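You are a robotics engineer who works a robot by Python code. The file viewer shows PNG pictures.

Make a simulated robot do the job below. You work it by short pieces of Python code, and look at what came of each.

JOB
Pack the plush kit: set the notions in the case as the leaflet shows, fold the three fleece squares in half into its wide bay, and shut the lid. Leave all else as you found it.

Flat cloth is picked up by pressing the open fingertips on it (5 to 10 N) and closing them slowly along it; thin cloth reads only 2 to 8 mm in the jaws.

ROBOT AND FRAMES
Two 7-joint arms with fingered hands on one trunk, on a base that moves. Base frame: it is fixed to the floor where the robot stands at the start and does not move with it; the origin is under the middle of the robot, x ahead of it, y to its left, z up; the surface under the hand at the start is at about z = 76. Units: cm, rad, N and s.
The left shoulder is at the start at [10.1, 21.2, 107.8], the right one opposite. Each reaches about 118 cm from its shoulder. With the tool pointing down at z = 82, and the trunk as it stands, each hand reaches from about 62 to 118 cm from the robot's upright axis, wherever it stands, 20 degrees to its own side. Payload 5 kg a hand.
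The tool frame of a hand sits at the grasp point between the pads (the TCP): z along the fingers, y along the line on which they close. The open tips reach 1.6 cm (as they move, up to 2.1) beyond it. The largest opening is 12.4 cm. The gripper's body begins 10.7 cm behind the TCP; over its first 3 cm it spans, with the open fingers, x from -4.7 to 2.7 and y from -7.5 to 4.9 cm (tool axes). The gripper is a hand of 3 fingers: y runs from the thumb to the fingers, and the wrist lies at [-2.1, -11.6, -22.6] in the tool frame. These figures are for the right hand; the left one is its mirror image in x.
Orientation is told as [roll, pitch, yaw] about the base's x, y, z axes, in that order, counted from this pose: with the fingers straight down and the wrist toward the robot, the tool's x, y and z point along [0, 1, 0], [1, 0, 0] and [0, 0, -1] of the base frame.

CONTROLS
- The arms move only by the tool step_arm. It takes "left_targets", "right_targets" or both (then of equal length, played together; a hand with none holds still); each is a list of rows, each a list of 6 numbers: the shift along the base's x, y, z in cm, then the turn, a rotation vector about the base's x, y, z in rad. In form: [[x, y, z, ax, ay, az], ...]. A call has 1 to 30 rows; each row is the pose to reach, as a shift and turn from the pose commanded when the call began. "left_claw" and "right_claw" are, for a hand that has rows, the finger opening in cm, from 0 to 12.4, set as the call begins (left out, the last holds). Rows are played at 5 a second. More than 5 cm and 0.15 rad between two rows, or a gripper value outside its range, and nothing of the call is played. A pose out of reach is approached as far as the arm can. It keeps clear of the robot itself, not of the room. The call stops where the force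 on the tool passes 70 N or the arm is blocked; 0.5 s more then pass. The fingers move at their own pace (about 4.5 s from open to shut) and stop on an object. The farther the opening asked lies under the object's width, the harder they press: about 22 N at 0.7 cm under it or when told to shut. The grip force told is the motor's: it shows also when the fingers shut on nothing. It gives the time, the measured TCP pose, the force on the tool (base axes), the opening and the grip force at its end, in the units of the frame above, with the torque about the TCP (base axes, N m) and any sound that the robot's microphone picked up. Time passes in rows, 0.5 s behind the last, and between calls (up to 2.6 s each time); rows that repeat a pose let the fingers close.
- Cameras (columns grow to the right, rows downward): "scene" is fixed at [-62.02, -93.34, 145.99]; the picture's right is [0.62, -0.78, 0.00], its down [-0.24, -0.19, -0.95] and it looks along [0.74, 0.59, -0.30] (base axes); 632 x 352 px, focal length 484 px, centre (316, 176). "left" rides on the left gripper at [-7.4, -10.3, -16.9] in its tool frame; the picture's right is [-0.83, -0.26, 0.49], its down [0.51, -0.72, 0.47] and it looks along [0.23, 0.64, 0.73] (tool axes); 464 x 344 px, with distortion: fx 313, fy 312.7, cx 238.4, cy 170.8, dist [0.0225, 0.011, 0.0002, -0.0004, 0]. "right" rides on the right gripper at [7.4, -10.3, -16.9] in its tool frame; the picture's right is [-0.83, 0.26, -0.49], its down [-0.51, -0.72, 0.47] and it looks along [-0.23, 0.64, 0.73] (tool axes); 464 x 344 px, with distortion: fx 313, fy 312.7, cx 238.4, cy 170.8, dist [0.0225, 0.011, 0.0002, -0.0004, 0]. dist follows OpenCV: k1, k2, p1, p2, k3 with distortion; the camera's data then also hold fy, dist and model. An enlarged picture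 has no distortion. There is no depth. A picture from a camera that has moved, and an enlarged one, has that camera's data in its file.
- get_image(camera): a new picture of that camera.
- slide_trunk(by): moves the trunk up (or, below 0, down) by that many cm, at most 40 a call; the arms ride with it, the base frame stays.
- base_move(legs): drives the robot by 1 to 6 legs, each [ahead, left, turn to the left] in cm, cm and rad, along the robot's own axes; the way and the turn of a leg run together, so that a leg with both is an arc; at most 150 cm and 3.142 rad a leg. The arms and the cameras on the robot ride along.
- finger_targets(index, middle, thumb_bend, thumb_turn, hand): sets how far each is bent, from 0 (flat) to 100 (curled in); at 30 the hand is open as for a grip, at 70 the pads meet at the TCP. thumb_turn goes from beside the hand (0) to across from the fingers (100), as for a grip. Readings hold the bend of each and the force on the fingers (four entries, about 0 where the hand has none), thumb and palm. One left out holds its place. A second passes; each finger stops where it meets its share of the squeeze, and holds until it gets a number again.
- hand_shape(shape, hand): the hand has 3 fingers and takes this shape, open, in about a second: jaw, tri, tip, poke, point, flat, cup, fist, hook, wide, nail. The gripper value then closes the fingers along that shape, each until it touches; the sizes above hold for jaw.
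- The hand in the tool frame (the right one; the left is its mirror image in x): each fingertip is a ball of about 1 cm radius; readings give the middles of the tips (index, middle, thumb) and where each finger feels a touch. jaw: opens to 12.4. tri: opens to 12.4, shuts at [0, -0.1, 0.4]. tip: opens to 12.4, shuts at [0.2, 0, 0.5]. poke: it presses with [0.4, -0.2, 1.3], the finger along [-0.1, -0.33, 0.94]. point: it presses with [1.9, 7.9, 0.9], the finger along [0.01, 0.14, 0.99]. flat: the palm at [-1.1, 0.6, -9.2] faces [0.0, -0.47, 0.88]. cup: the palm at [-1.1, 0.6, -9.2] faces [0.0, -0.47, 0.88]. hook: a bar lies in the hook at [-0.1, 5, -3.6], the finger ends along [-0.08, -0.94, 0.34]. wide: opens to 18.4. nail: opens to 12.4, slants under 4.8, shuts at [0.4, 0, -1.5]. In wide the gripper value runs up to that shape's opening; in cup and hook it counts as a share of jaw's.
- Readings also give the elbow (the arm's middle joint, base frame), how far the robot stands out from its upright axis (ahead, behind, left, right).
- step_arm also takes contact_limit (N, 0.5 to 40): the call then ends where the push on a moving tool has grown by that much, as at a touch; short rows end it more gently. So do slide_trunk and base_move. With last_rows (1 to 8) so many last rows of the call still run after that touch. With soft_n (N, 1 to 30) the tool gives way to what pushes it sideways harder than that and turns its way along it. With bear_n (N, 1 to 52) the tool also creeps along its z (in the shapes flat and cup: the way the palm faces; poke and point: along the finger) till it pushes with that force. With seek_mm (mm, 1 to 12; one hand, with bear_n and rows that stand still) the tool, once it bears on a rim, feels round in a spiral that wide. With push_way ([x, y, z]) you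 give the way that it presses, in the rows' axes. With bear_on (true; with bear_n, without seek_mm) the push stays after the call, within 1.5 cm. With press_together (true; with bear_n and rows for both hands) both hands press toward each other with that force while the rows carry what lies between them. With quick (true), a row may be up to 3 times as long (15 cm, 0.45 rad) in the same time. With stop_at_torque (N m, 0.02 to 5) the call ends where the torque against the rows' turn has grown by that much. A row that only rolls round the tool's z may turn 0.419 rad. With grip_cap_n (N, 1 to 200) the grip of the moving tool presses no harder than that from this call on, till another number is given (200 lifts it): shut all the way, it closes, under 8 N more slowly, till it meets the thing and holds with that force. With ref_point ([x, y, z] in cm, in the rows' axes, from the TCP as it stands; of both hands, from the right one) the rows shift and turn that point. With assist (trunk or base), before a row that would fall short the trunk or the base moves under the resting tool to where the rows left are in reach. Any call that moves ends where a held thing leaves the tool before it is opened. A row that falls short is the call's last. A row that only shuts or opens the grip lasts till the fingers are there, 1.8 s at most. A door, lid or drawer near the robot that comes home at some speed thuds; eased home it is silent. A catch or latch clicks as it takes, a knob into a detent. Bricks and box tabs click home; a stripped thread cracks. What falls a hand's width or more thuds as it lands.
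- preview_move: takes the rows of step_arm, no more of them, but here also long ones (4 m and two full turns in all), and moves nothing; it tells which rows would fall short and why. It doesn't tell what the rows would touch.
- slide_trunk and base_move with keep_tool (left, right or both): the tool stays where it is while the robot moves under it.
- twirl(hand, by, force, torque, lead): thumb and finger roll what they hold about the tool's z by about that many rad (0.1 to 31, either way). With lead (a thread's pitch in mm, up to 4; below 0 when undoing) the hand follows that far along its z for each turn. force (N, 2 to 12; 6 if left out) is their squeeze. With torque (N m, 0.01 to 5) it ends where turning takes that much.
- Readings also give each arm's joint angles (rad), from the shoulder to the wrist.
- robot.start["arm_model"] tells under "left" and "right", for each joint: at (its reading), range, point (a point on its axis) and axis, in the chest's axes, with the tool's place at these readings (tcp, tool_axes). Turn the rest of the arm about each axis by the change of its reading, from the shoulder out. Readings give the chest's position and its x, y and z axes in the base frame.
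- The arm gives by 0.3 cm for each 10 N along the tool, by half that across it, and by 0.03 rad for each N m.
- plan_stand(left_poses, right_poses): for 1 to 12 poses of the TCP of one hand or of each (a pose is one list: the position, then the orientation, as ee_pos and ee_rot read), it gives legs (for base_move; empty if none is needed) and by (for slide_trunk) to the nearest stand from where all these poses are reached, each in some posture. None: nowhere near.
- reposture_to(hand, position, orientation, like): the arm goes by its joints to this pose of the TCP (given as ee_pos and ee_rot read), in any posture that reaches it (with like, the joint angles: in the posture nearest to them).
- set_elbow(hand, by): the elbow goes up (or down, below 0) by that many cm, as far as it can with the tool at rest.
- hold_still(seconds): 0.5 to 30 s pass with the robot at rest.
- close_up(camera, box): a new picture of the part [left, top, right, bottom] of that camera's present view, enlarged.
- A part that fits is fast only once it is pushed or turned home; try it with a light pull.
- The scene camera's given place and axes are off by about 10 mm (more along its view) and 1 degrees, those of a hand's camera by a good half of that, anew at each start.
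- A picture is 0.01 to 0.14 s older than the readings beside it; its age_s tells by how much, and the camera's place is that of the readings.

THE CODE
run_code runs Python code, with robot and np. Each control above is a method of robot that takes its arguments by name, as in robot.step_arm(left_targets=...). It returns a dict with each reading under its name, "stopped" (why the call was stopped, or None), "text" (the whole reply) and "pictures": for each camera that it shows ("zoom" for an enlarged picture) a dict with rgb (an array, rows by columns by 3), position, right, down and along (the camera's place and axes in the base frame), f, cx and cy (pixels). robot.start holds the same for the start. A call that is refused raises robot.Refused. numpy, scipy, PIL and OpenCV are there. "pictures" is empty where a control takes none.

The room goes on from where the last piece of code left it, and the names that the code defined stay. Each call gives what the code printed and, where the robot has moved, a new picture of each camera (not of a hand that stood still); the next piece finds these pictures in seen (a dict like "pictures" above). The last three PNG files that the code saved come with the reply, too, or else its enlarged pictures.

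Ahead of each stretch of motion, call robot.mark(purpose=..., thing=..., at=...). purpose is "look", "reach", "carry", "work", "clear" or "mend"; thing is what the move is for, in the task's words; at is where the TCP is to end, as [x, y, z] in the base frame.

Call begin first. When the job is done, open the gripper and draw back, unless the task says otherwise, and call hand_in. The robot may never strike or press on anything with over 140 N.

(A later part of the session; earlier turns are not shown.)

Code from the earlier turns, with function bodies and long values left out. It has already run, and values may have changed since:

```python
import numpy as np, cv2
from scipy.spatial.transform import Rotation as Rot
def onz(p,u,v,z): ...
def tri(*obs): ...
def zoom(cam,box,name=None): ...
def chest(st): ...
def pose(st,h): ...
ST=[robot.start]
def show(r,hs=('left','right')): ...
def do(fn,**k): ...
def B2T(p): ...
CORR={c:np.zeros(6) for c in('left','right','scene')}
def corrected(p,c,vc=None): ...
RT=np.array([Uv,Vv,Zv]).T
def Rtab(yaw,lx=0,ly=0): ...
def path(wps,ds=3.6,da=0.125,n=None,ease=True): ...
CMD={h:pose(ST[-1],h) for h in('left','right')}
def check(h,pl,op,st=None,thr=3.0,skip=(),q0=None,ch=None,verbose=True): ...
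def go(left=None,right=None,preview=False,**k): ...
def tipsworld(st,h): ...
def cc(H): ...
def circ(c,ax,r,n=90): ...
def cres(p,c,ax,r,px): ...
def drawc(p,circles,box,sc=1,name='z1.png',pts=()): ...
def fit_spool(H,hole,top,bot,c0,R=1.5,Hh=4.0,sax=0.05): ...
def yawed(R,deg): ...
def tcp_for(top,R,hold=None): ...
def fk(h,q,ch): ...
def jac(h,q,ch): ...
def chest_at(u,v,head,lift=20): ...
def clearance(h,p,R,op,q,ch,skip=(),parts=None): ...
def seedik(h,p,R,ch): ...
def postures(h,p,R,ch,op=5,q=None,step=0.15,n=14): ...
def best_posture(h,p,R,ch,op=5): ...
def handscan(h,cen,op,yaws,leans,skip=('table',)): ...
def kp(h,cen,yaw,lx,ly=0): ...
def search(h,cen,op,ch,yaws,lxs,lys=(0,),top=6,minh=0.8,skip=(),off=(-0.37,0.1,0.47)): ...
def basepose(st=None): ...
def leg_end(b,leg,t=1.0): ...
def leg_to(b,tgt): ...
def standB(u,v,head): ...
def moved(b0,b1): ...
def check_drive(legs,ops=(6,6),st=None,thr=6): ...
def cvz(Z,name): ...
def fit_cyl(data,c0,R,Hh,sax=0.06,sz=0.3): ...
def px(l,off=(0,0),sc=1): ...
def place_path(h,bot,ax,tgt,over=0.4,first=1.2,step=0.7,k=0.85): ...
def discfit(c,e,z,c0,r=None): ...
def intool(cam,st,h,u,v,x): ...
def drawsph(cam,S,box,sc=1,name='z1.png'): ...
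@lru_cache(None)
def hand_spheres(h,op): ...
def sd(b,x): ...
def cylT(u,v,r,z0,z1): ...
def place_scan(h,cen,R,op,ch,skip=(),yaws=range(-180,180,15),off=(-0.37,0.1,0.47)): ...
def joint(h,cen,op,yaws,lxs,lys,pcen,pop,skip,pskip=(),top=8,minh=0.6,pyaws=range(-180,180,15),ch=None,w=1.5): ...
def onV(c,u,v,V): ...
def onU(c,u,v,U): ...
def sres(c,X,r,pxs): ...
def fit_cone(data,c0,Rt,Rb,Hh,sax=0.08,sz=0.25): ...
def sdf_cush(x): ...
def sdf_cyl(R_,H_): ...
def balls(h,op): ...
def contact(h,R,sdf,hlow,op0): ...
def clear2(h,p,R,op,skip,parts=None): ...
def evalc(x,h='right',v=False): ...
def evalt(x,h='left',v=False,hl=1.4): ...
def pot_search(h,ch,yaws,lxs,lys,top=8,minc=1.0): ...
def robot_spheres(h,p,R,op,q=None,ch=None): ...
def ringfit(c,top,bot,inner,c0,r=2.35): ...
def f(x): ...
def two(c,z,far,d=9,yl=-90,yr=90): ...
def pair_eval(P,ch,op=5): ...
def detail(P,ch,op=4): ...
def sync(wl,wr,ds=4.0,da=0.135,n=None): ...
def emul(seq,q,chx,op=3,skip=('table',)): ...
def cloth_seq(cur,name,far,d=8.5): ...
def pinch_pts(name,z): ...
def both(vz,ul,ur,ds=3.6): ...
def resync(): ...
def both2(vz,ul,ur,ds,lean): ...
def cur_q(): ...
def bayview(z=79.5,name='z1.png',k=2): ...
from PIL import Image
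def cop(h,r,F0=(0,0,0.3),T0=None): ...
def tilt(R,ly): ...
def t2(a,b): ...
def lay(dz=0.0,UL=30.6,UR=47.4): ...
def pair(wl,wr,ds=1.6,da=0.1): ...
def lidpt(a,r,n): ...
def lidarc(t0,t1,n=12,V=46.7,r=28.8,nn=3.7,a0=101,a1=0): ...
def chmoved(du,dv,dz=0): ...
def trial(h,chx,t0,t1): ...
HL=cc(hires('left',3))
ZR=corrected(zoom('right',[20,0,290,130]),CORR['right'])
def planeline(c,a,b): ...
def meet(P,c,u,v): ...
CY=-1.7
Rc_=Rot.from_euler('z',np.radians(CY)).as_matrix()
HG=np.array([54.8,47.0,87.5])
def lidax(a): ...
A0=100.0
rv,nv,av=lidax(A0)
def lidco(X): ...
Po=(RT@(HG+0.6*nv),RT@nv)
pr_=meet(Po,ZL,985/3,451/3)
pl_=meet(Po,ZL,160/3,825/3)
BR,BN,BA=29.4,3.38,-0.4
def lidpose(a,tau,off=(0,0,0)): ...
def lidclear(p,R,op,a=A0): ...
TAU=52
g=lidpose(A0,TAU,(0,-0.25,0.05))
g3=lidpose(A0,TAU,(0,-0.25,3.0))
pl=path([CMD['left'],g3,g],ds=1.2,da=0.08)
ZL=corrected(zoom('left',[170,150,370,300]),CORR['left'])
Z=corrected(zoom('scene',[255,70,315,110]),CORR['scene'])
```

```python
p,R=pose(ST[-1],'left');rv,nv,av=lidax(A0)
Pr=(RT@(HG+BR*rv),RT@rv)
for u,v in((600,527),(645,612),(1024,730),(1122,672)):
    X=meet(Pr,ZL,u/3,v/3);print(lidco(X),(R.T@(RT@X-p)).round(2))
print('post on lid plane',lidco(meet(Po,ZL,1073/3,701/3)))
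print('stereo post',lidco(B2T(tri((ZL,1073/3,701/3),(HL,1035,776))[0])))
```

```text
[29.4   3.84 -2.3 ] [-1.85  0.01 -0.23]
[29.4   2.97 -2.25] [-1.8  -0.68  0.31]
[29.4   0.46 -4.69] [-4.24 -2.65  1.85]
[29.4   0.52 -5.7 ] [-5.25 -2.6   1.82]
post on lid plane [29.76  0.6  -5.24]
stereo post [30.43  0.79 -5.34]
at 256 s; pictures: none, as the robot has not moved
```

```python
Fz=np.array(ST[-1]['left_wrist_force'])
g0=lidpose(A0,TAU,(0,-0.05,0.0))
r=go(left=[g,g0,g0,g0,g0,g0],left_claw=0,grip_cap_n=18)
ZL=corrected(zoom('left',[170,150,370,300]),CORR['left'])
Image.fromarray(ZL['rgb']).resize((ZL['rgb'].shape[1]*2,ZL['rgb'].shape[0]*2),Image.LANCZOS).save('z2.png')
```

```text
left T [ 63.21  46.31 115.68] err [-0.05 -0.04 -0.15] rot err [-0.27 -0.09  0.12]
t 258.9 stopped: None
left pos [71.73, 31.53, 115.68] rot [-0.007, 0.836, -0.251] F [-1.8, 0.9, -2.2] T [0.05, 0.06, 0.04] open 0.28 grip 18.2 ff [10.5, 3.7, 0.0, 0.1, 13.3, 0.1]
   q [2.089, 0.382, -1.511, 1.004, 1.709, -1.869, 0.571] elbow [47.79, 60.21, 133.19] tips [[-0.95, 0.53, 0.48], [1.47, 0.56, 0.4], [0.03, -1.33, 0.23]] bend [71.0, 71.0, 66.0, 100.0]
["left joints allow a turn about the tool's z of: [1.222, -1.047]"]
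at 259 s; pictures: scene, left, z2.png
```

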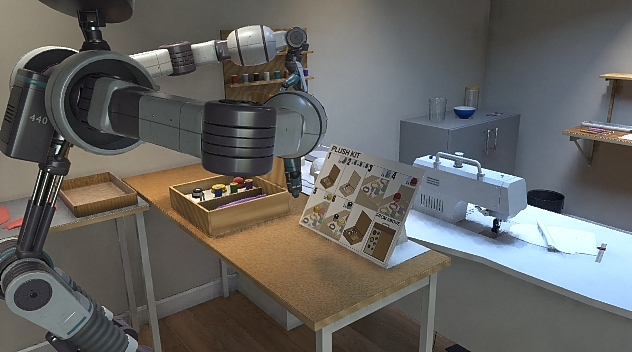

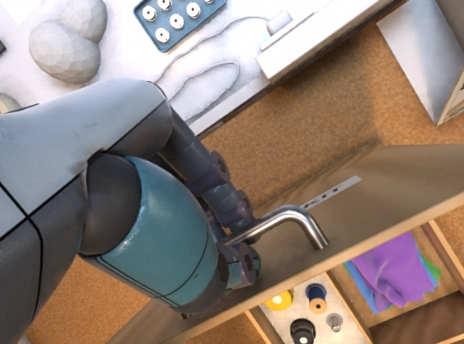

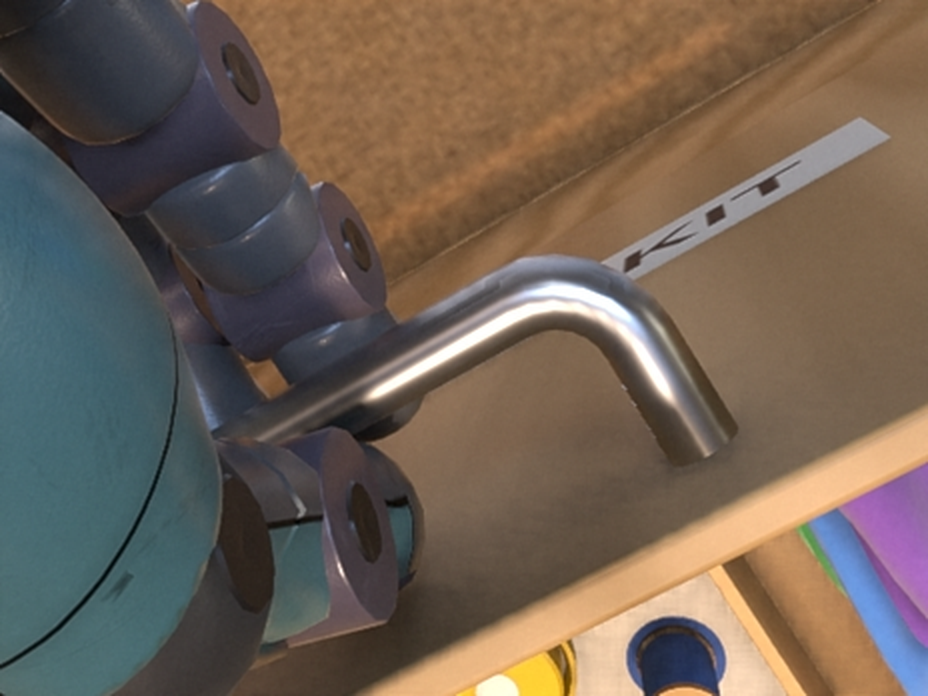

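```python
def swing(p,R,da,hg=None):
    "close the lid by da degrees"
    hg=HG if hg is None else hg
    ax=RT@(Rc_@np.array([0,1,0]));Q=Rot.from_rotvec(-np.radians(da)*ax).as_matrix();H=RT@hg
    return (H+Q@(p-H),Q@R)
def ease(n):
    w=np.ones(n);w[0]=0.4;w[1]=0.75;w[-1]=0.45;w[-2]=0.8;return np.cumsum(w)/w.sum()
G0=CMD['left'];LA=100.0
pl=[swing(*G0,36*t) for t in ease(12)]
print(B2T(pl[-1][0]),B2T(lidpose(64,TAU)[0]))
go(left=pl,preview=True)
robot.mark(purpose='work',thing='lid of the case: shut it',at=[float(x) for x in swing(*G0,100)[0]])
r=go(left=pl);LA=64.0
def lidF(a): 
    rv,nv,av=lidax(a);F=np.array(ST[-1]['left_wrist_force'])@RT;return np.array([F@rv,F@nv,F@av]).round(1)
print('F r,n,a',lidF(LA))
```

```text
[ 44.99  46.89 115.4 ] [ 44.94  46.89 115.41]
['every row is in reach']
left T [ 44.99  46.76 115.34] err [-0.   -0.14 -0.06] rot err [-0.22 -0.02  0.15]
t 261.8 stopped: None
left pos [54.04, 35.91, 115.34] rot [-0.004, 0.209, -0.246] F [1.7, -2.5, -8.6] T [0.02, 0.07, 0.04] open 0.26 grip 17.8 ff [12.7, 4.7, 0.1, 0.0, 11.9, 0.0]
   q [2.129, 0.89, -1.461, 2.133, 1.368, -1.536, 1.164] elbow [38.49, 82.4, 133.01] tips [[-1.02, 0.5, 0.39], [1.6, 0.57, 0.44], [-0.11, -1.19, 0.18]] bend [71.0, 71.0, 67.0, 100.0]
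["left joints allow a turn about the tool's z of: [3.84, -2.443]"]
F r,n,a [-8.7 -1.7 -2. ]
at 262 s; pictures: scene, left
```

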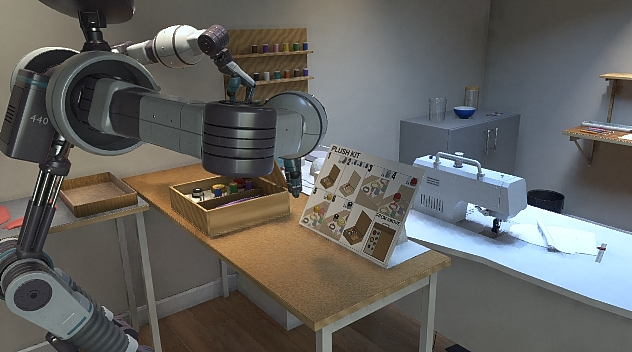

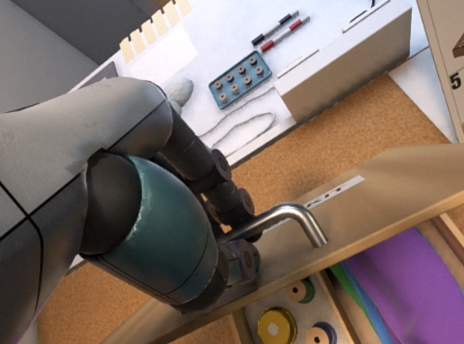

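```python
Z=corrected(zoom('scene',[170,130,330,250]),CORR['scene'])
Image.fromarray(Z['rgb']).resize((Z['rgb'].shape[1]*2,Z['rgb'].shape[0]*2),Image.LANCZOS).save('z1.png')
ZR2=corrected(zoom('right',[20,0,290,130]),CORR['right'])
im=np.clip((ZR2['rgb']/255.)**0.75*255,0,255).astype(np.uint8)
Image.fromarray(im).resize((im.shape[1]*3,im.shape[0]*3),Image.LANCZOS).save('z2.png')
print(B2T(ZR['position']),B2T(ZR2['position']))
```

```text
[ 23.99  -3.7  116.37] [ 24.06  -3.72 116.36]
at 262 s; pictures: z1.png, z2.png
```

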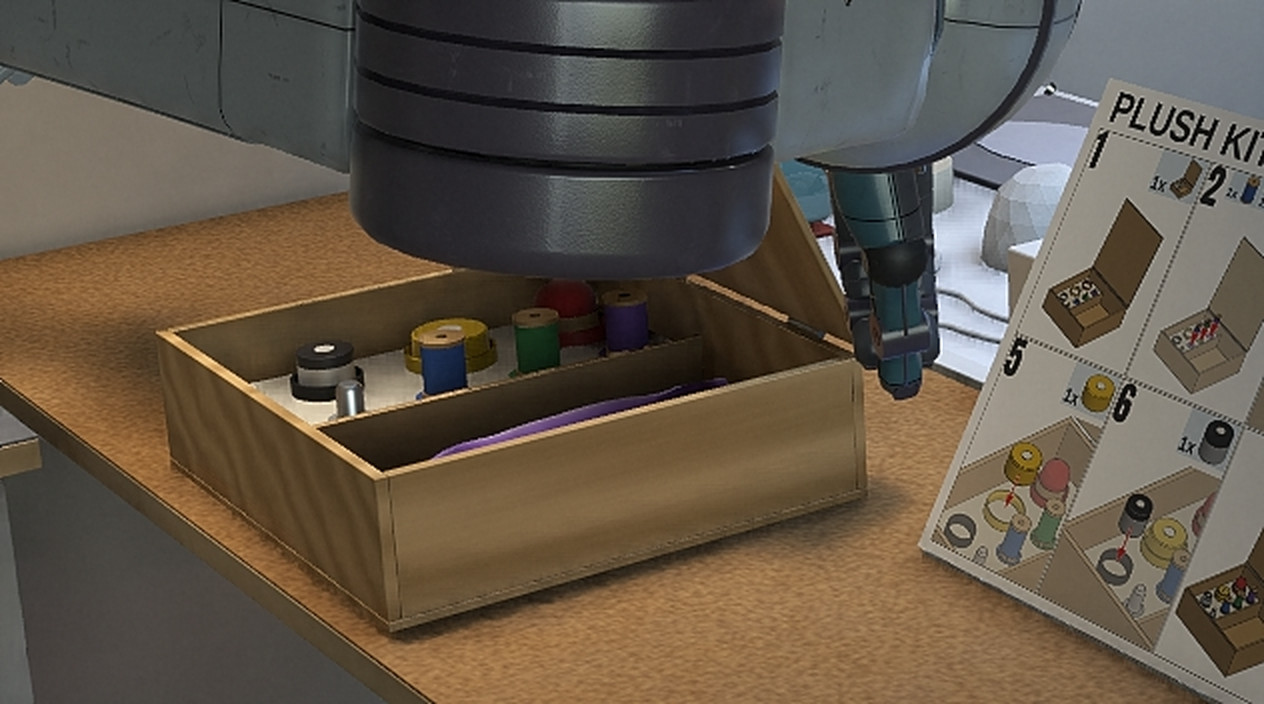

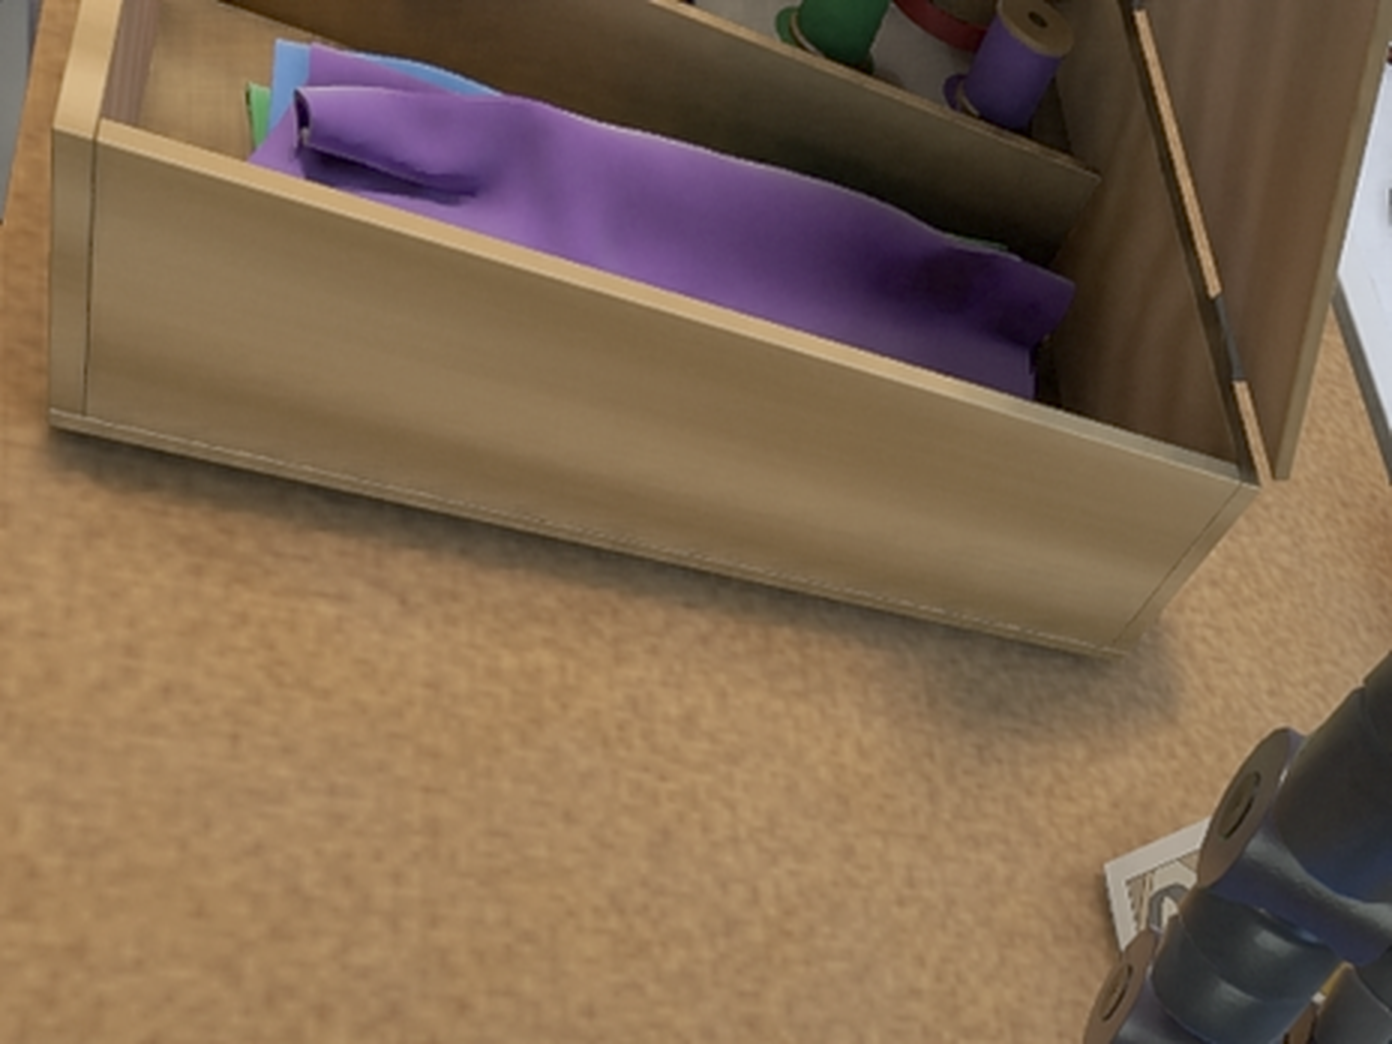

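```python
for nm,a,b,z in(('front rim',(83,155),(52,134),87.3),('back rim',(1267,490),(1258,487),87.3),('front bottom',(77,441),(50,426),78.1),('back bottom',(1131,657),(1122,658),78.1),('divider back',(1104,173),(1100,176),84)):
    A=B2T(onz(ZR,a[0]/3,a[1]/3,z));B=B2T(onz(ZR2,b[0]/3,b[1]/3,z));print(nm,A,B,B-A)
for nm,a,b,z in(('FL rim',(157,331),(157,331),87.3),('FR rim',(390,484),(378,480),87.3),('FR bottom',(402,635),(391,631),78.1),('BR bottom',(871,491),(867,493),78.1)):
    A=B2T(onz(Z,a[0]/2,a[1]/2,z));B=B2T(onz(Z,b[0]/2,b[1]/2,z));print(nm,A,B,B-A)
```

```text
front rim [22.16 30.68 87.3 ] [21.64 31.06 87.3 ] [-0.52  0.38  0.  ]
back rim [53.95 30.03 87.3 ] [53.67 30.04 87.3 ] [-0.28  0.01  0.  ]
front bottom [22.23 30.87 78.1 ] [21.69 31.19 78.1 ] [-0.54  0.32  0.  ]
back bottom [54.31 30.28 78.1 ] [53.97 30.14 78.1 ] [-0.35 -0.14  0.  ]
divider back [53.91 48.79 84.  ] [53.73 48.49 84.  ] [-0.17 -0.3   0.  ]
FL rim [23.16 64.15 87.3 ] [23.16 64.15 87.3 ] [0. 0. 0.]
FR rim [22.36 30.32 87.3 ] [22.13 31.3  87.3 ] [-0.23  0.98 -0.  ]
FR bottom [22.4  30.68 78.1 ] [22.17 31.57 78.1 ] [-0.22  0.89  0.  ]
BR bottom [54.58 30.46 78.1 ] [54.2  30.36 78.1 ] [-0.38 -0.1   0.  ]
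at 262 s; pictures: none, as the robot has not moved
```

```python
CY=-2.6;Rc_=Rot.from_euler('z',np.radians(CY)).as_matrix();HG=np.array([55.1,47.0,87.35])
rv,nv,av=lidax(LA)
p,R=CMD['left'];p=p-RT@(0.3*rv+0.05*av)
r=go(left=[swing(p,R,1.0)]);LA-=1
print('F r,n,a',lidF(LA))
P_before=pose(ST[-1],'left')
r=do('base_move',legs=[[-28,0,0]],keep_tool='left');show(r)
print(B2T(pose(r,'left')[0])-B2T(P_before[0]),'F r,n,a',lidF(LA),'base',B2T(np.r_[basepose()[:2],0]))
resync()
```

```text
left T [ 44.63  46.66 115.09] err [-0.01 -0.2   0.14] rot err [-0.04  0.17  0.12]
t 262.4 stopped: None
left pos [53.67, 35.89, 115.09] rot [-0.001, 0.195, -0.246] F [1.2, -3.6, -6.5] T [0.02, 0.01, 0.05] open 0.26 grip 18.1 ff [11.7, 4.1, 0.1, 0.1, 11.7, 0.0]
   q [2.126, 0.895, -1.463, 2.152, 1.351, -1.531, 1.18] elbow [38.4, 82.62, 132.88] tips [[-1.02, 0.5, 0.39], [1.6, 0.57, 0.44], [-0.11, -1.19, 0.18]] bend [71.0, 71.0, 67.0, 100.0]
["left joints allow a turn about the tool's z of: [3.84, -2.269]"]
F r,n,a [-6.7 -1.1 -3.2]
t 268.6 stopped: None
left pos [53.65, 35.7, 115.06] rot [0.0, 0.194, -0.248] F [0.8, -3.7, -6.2] T [0.07, 0.04, 0.04] open 0.0 grip 17.7 ff [15.7, 1.9, 0.0, 0.0, 13.7, 0.0]
   q [2.087, 0.548, -1.489, 1.306, 1.335, -1.374, 0.693] elbow [18.51, 72.5, 132.5] tips [[-0.42, 0.4, 0.41], [1.47, 0.23, 0.28], [0.12, -1.08, 0.19]] bend [71.0, 72.0, 68.0, 100.0]
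right pos [6.7, -1.93, 99.48] rot [0.002, 0.003, 0.833] F [-0.4, -0.2, 0.0] T [0.03, -0.07, -0.02] open 2.04 grip 0.1 ff [0.1, 0.0, 0.0, 0.1, 0.0, 0.1]
   q [1.618, 1.574, -1.349, 2.278, 1.709, -0.852, -0.391] elbow [-39.02, -31.3, 127.28] tips [[0.94, 1.98, 0.55], [-1.5, 1.98, 0.55], [0.03, -2.08, 0.28]] bend [63.0, 63.0, 63.0, 100.0]
[]
[ 0.02 -0.19 -0.03] F r,n,a [-6.3 -1.3 -3.4] base [-44.15  29.74   0.  ]
at 269 s; pictures: scene, right, left
```

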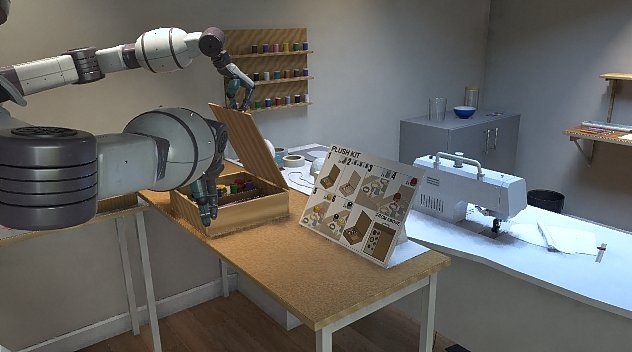

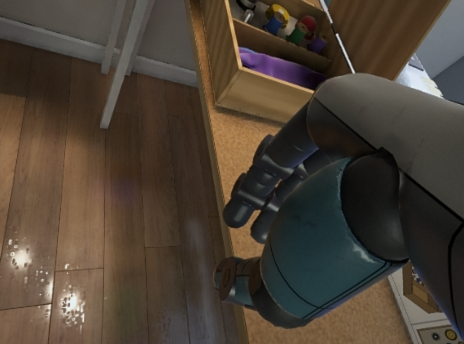

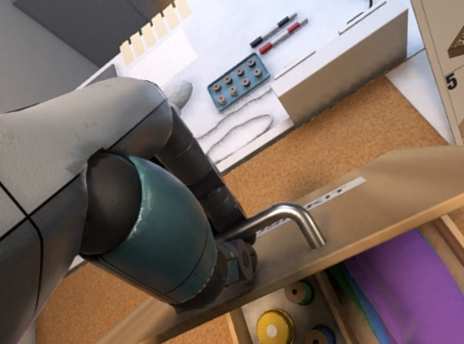

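```python
def lidnow():
    "lid angle from the hand's tilt"
    p=B2T(pose(ST[-1],'left')[0]);return p
rv,nv,av=lidax(LA)
p,R=CMD['left'];R=yawed(R,-0.6) if False else R
ts=ease(11)
pl=[swing(p-RT@(0.5*rv+0.3*av)*min(1,(i+1)/2),R,33*t) for i,t in enumerate(ts)]
ch=chest(ST[-1])
check('left',pl,0.5,thr=5,skip=('lid','handle','table','floor'))
go(left=pl,preview=True)
r=go(left=pl);LA-=33
print(LA,'F r,n,a',lidF(LA))
Z=corrected(zoom('scene',[170,130,330,250]),CORR['scene'])
Image.fromarray(Z['rgb']).resize((Z['rgb'].shape[1]*2,Z['rgb'].shape[0]*2),Image.LANCZOS).save('z1.png')
```

```text
left 11 rows ikerr 0.000 {} q [ 1.87  0.92 -1.58  2.1   0.46 -1.15  1.37] elbowT [ -8.97  88.24 124.01]
['every row is in reach']
left T [ 31.45  46.95 104.87] err [-0.22  0.2   0.2 ] rot err [-0.47  0.12 -0.07]
t 271.4 stopped: None
left pos [40.87, 39.03, 104.87] rot [-0.018, -0.38, -0.245] F [2.7, 4.0, -2.3] T [-0.05, 0.01, 0.12] open 0.0 grip 18.5 ff [14.2, 0.0, 0.0, 0.0, 14.6, 0.0]
   q [1.852, 0.925, -1.562, 2.108, 0.466, -1.145, 1.367] elbow [10.01, 88.41, 123.68] tips [[-1.23, 0.1, 0.33], [1.44, -0.03, 0.25], [0.06, -1.1, 0.26]] bend [71.0, 73.0, 68.0, 100.0]
["left joints allow a turn about the tool's z of: [0.873, -1.745]"]
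30.0 F r,n,a [-2.5 -1.2  4.6]
at 271 s; pictures: scene, left, z1.png
```

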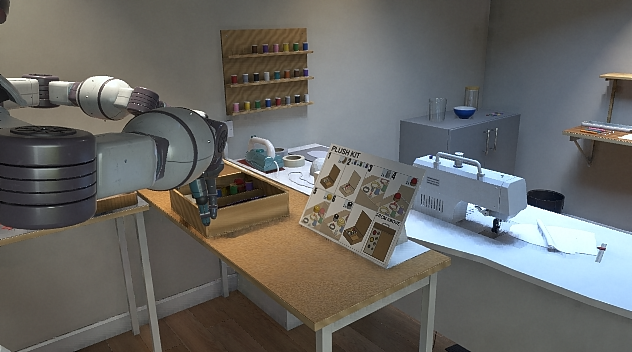

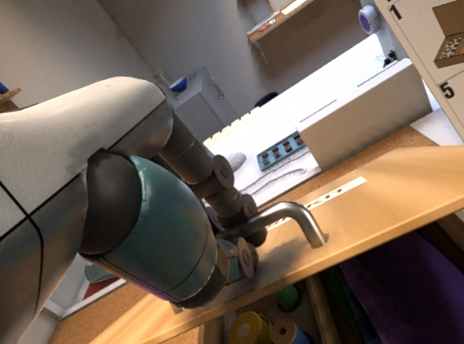

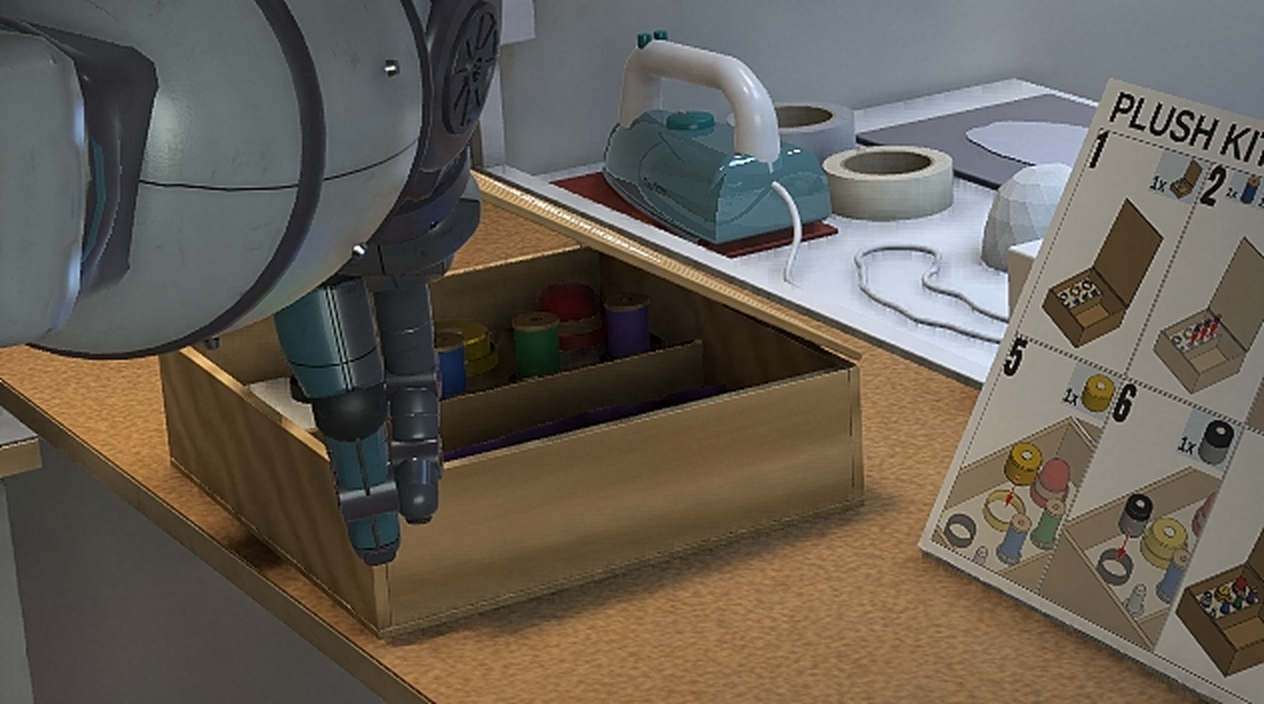

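```python
HG=np.array([54.7,46.6,87.35]);CY=-3.0;Rc_=Rot.from_euler('z',np.radians(CY)).as_matrix()
resync();p,R=CMD['left'];rv,nv,av=lidax(LA)
print('shut TCP',B2T(swing(p,R,LA)[0]))
pl=[swing(p+RT@(-0.25*rv+0.12*av)*min(1,(i+1)/2),R,(LA-4)*t) for i,t in enumerate(ease(10))]
check('left',pl,0.5,thr=5,skip=('lid','handle','table','floor'))
go(left=pl,preview=True)
r=go(left=pl);LA=4.0
print(LA,'F r,n,a',lidF(LA))
Z=corrected(zoom('scene',[170,130,330,250]),CORR['scene'])
Image.fromarray(Z['rgb']).resize((Z['rgb'].shape[1]*2,Z['rgb'].shape[0]*2),Image.LANCZOS).save('z1.png')
ZR2=corrected(zoom('right',[190,0,400,130]),CORR['right'])
im=np.clip((ZR2['rgb']/255.)**0.75*255,0,255).astype(np.uint8)
Image.fromarray(im).resize((im.shape[1]*3,im.shape[0]*3),Image.LANCZOS).save('z2.png')
```

```text
shut TCP [25.81 47.25 90.91]
left 10 rows ikerr 0.000 {'wallF': (3.7, 'tip', 9)} q [ 1.45  0.97 -1.65  2.16 -0.56 -1.17  1.83] elbowT [-15.04  89.52 112.13]
['every row is in reach']
left T [26.3  47.17 93.02] err [-0.08 -0.17  0.13] rot err [-0.02 -0.14  0.06]
t 273.9 stopped: None
left pos [35.89, 40.36, 93.02] rot [-0.035, -0.836, -0.234] F [-0.8, 3.8, -0.8] T [-0.07, 0.0, 0.05] open 0.0 grip 18.4 ff [5.6, 0.0, 0.0, 0.1, 19.2, 0.1]
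   q [1.456, 0.963, -1.662, 2.161, -0.562, -1.183, 1.827] elbow [4.9, 90.49, 112.29] tips [[-1.03, 0.13, 0.44], [1.54, -0.03, 0.25], [0.0, -1.1, 0.31]] bend [71.0, 73.0, 69.0, 100.0]
["left joints allow a turn about the tool's z of: [1.745, -2.793]"]
4.0 F r,n,a [ 1.7 -0.9  3.4]
at 274 s; pictures: scene, left, z1.png, z2.png
```

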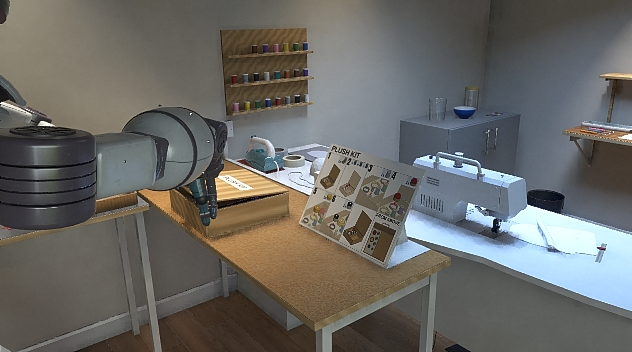

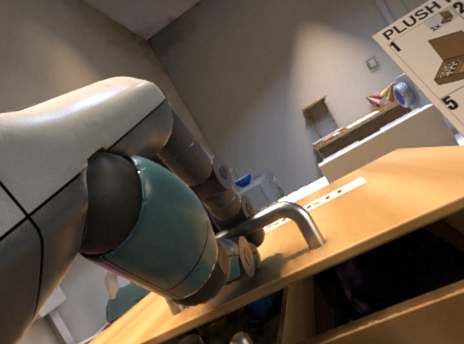

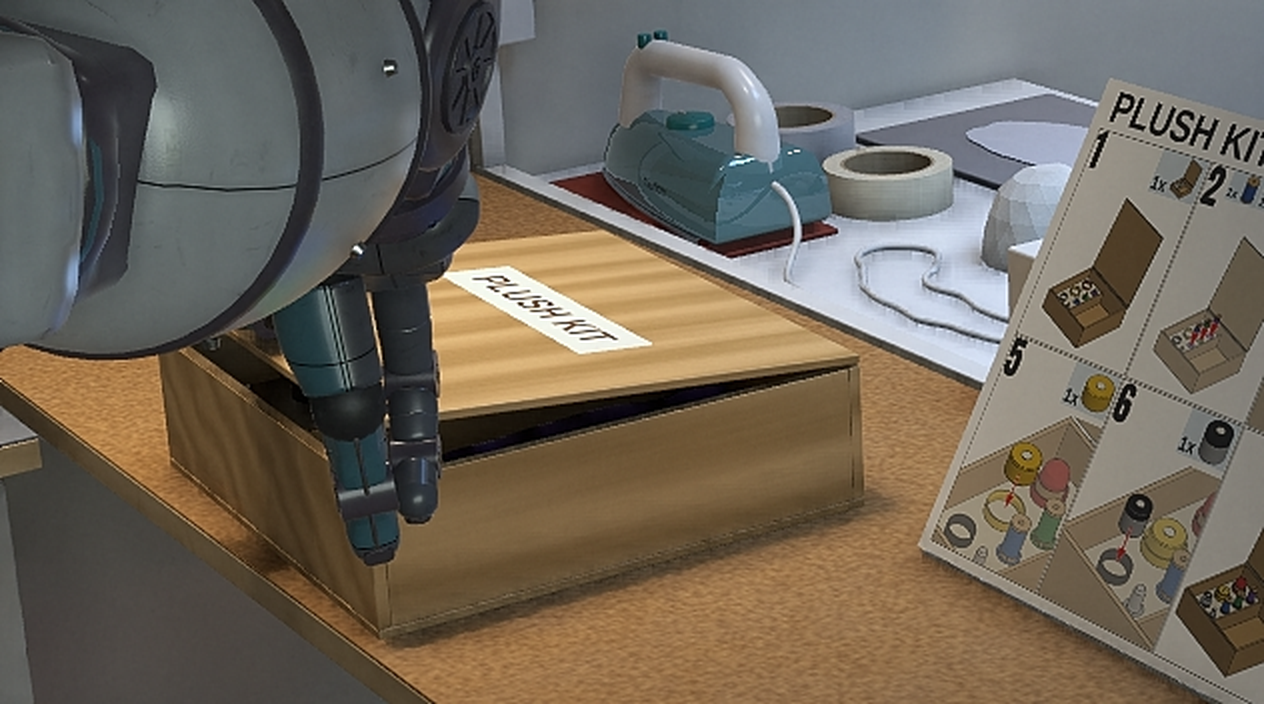

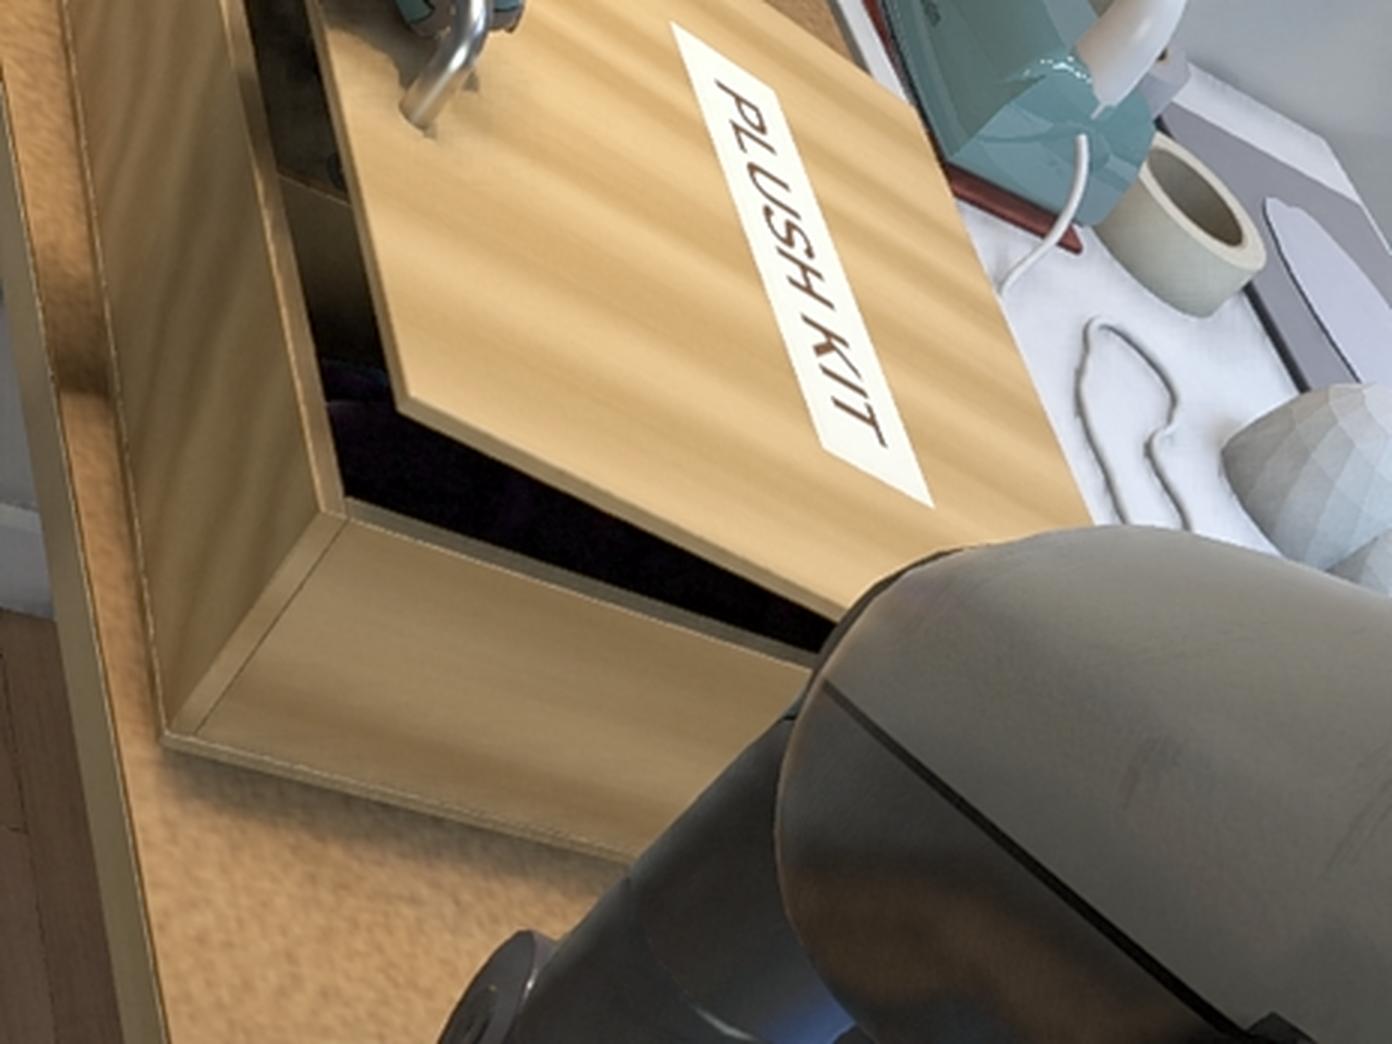

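```python
resync();p,R=CMD['left'];rv,nv,av=lidax(LA)
pl=[swing(p+RT@(0.08*av),R,a) for a in (0.8,1.7,2.6,3.4,4.1,4.7,5.2,5.6,6.0,6.4,6.8,7.2)]
r=go(left=pl,contact_limit=6)
print('F r,n,a',lidF(0))
Z=corrected(zoom('scene',[170,130,330,250]),CORR['scene'])
Image.fromarray(Z['rgb']).resize((Z['rgb'].shape[1]*2,Z['rgb'].shape[0]*2),Image.LANCZOS).save('z1.png')
ZR2=corrected(zoom('right',[190,0,400,130]),CORR['right'])
im=np.clip((ZR2['rgb']/255.)**0.75*255,0,255).astype(np.uint8)
Image.fromarray(im).resize((im.shape[1]*3,im.shape[0]*3),Image.LANCZOS).save('z2.png')
```

```text
left T [25.91 47.23 90.33] err [ 0.09 -0.05  0.91] rot err [-0.02  1.47  0.22]
t 276.5 stopped: stopped in row 10 (left hand): the force on the tool changed by as much as was asked; the commanded pose now lies on the row's line, as far along as the tool got
left pos [35.52, 40.5, 90.33] rot [-0.044, -0.936, -0.223] F [-0.6, -0.2, -1.7] T [-0.06, 0.04, 0.05] open 0.0 grip 18.5 ff [7.1, 0.1, 0.1, 0.0, 19.5, 0.0]
   q [1.381, 0.939, -1.682, 2.1, -0.764, -1.216, 1.93] elbow [4.18, 89.91, 109.78] tips [[-0.96, 0.2, 0.38], [1.53, -0.07, 0.24], [0.04, -1.03, 0.28]] bend [71.0, 72.0, 69.0, 100.0]
["left joints allow a turn about the tool's z of: [1.92, -3.316]", "stopped in row 10 (left hand): the force on the tool changed by as much as was asked; the commanded pose now lies on the row's line, as far along as the tool got"]
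F r,n,a [ 0.5 -1.7 -0.4]
at 276 s; pictures: scene, left, z1.png, z2.png
```

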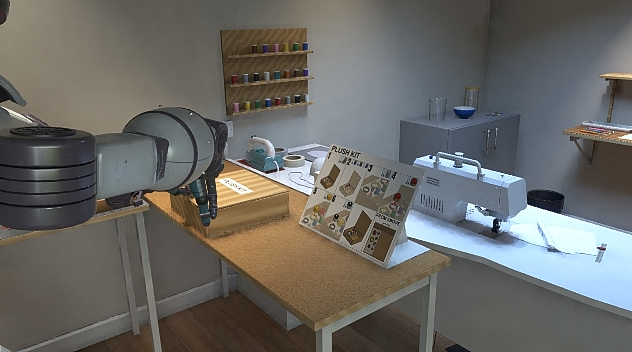

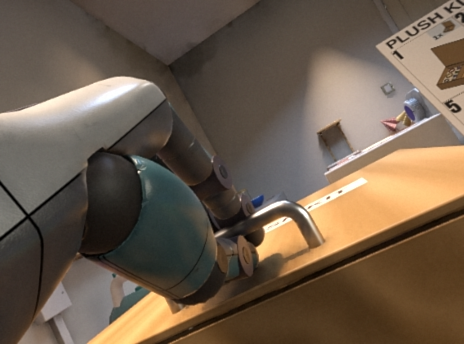

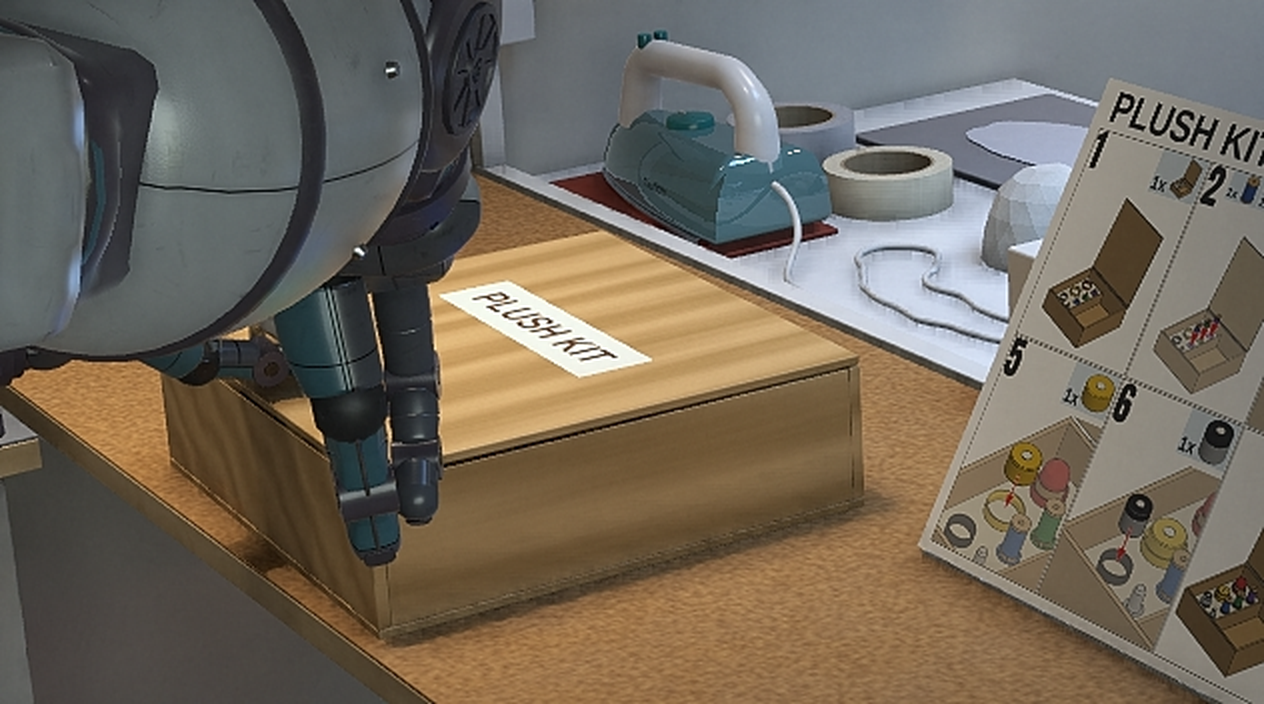

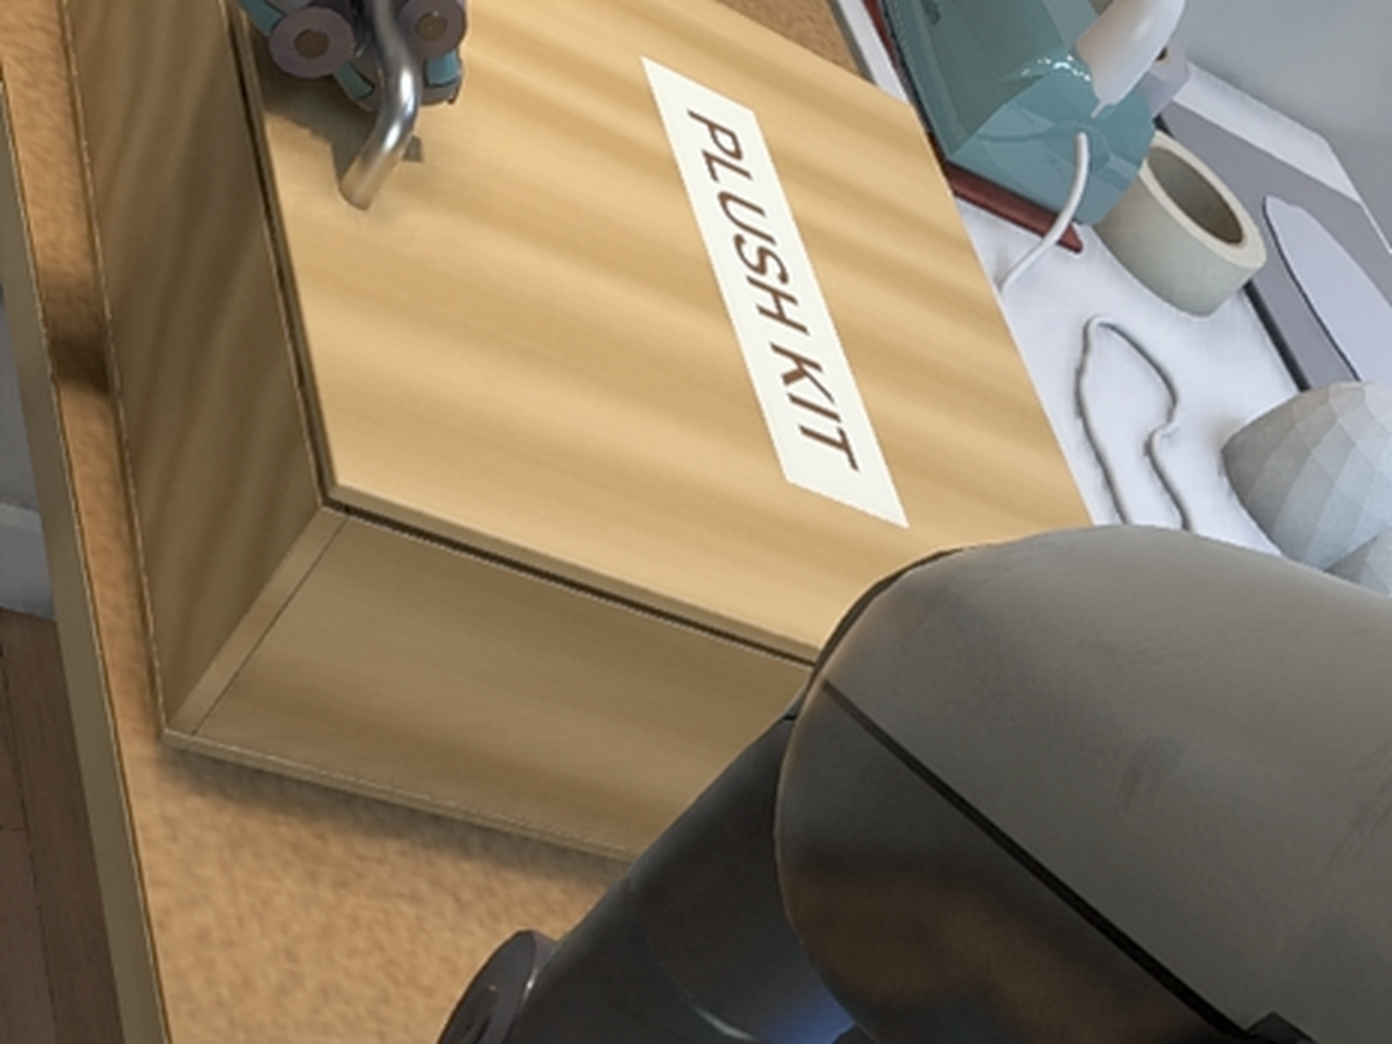

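```python
resync();p,R=CMD['left']
pl=[(p-np.array([0,0,d]),R) for d in (0.15,0.3,0.45,0.55)]
r=go(left=pl)
print('F r,n,a',lidF(0))
ZL=corrected(zoom('left',[230,180,464,344]),CORR['left'])
im=np.clip((ZL['rgb']/255.)**0.7*255,0,255).astype(np.uint8)
Image.fromarray(im).resize((im.shape[1]*2,im.shape[0]*2),Image.LANCZOS).save('z1.png')
ZR2=corrected(zoom('right',[190,0,400,130]),CORR['right'])
im=np.clip((ZR2['rgb']/255.)**0.75*255,0,255).astype(np.uint8)
Image.fromarray(im).resize((im.shape[1]*3,im.shape[0]*3),Image.LANCZOS).save('z2.png')
```

```text
left T [25.99 47.19 90.09] err [ 0.08 -0.03  0.31] rot err [ 0.23 -0.4  -0.02]
t 277.6 stopped: None
left pos [35.59, 40.45, 90.09] rot [-0.037, -0.943, -0.229] F [-0.7, 0.2, 5.3] T [-0.07, 0.15, 0.08] open 0.0 grip 17.8 ff [9.3, 0.0, 0.1, 0.0, 0.1, 0.0]
   q [1.372, 0.935, -1.681, 2.089, -0.778, -1.218, 1.934] elbow [4.19, 89.69, 109.52] tips [[-0.96, 0.2, 0.38], [1.53, -0.07, 0.24], [0.11, -1.0, 0.28]] bend [71.0, 72.0, 69.0, 100.0]
["left joints allow a turn about the tool's z of: [1.92, -3.316]"]
F r,n,a [0.7 5.3 0. ]
at 278 s; pictures: scene, z1.png, z2.png
```

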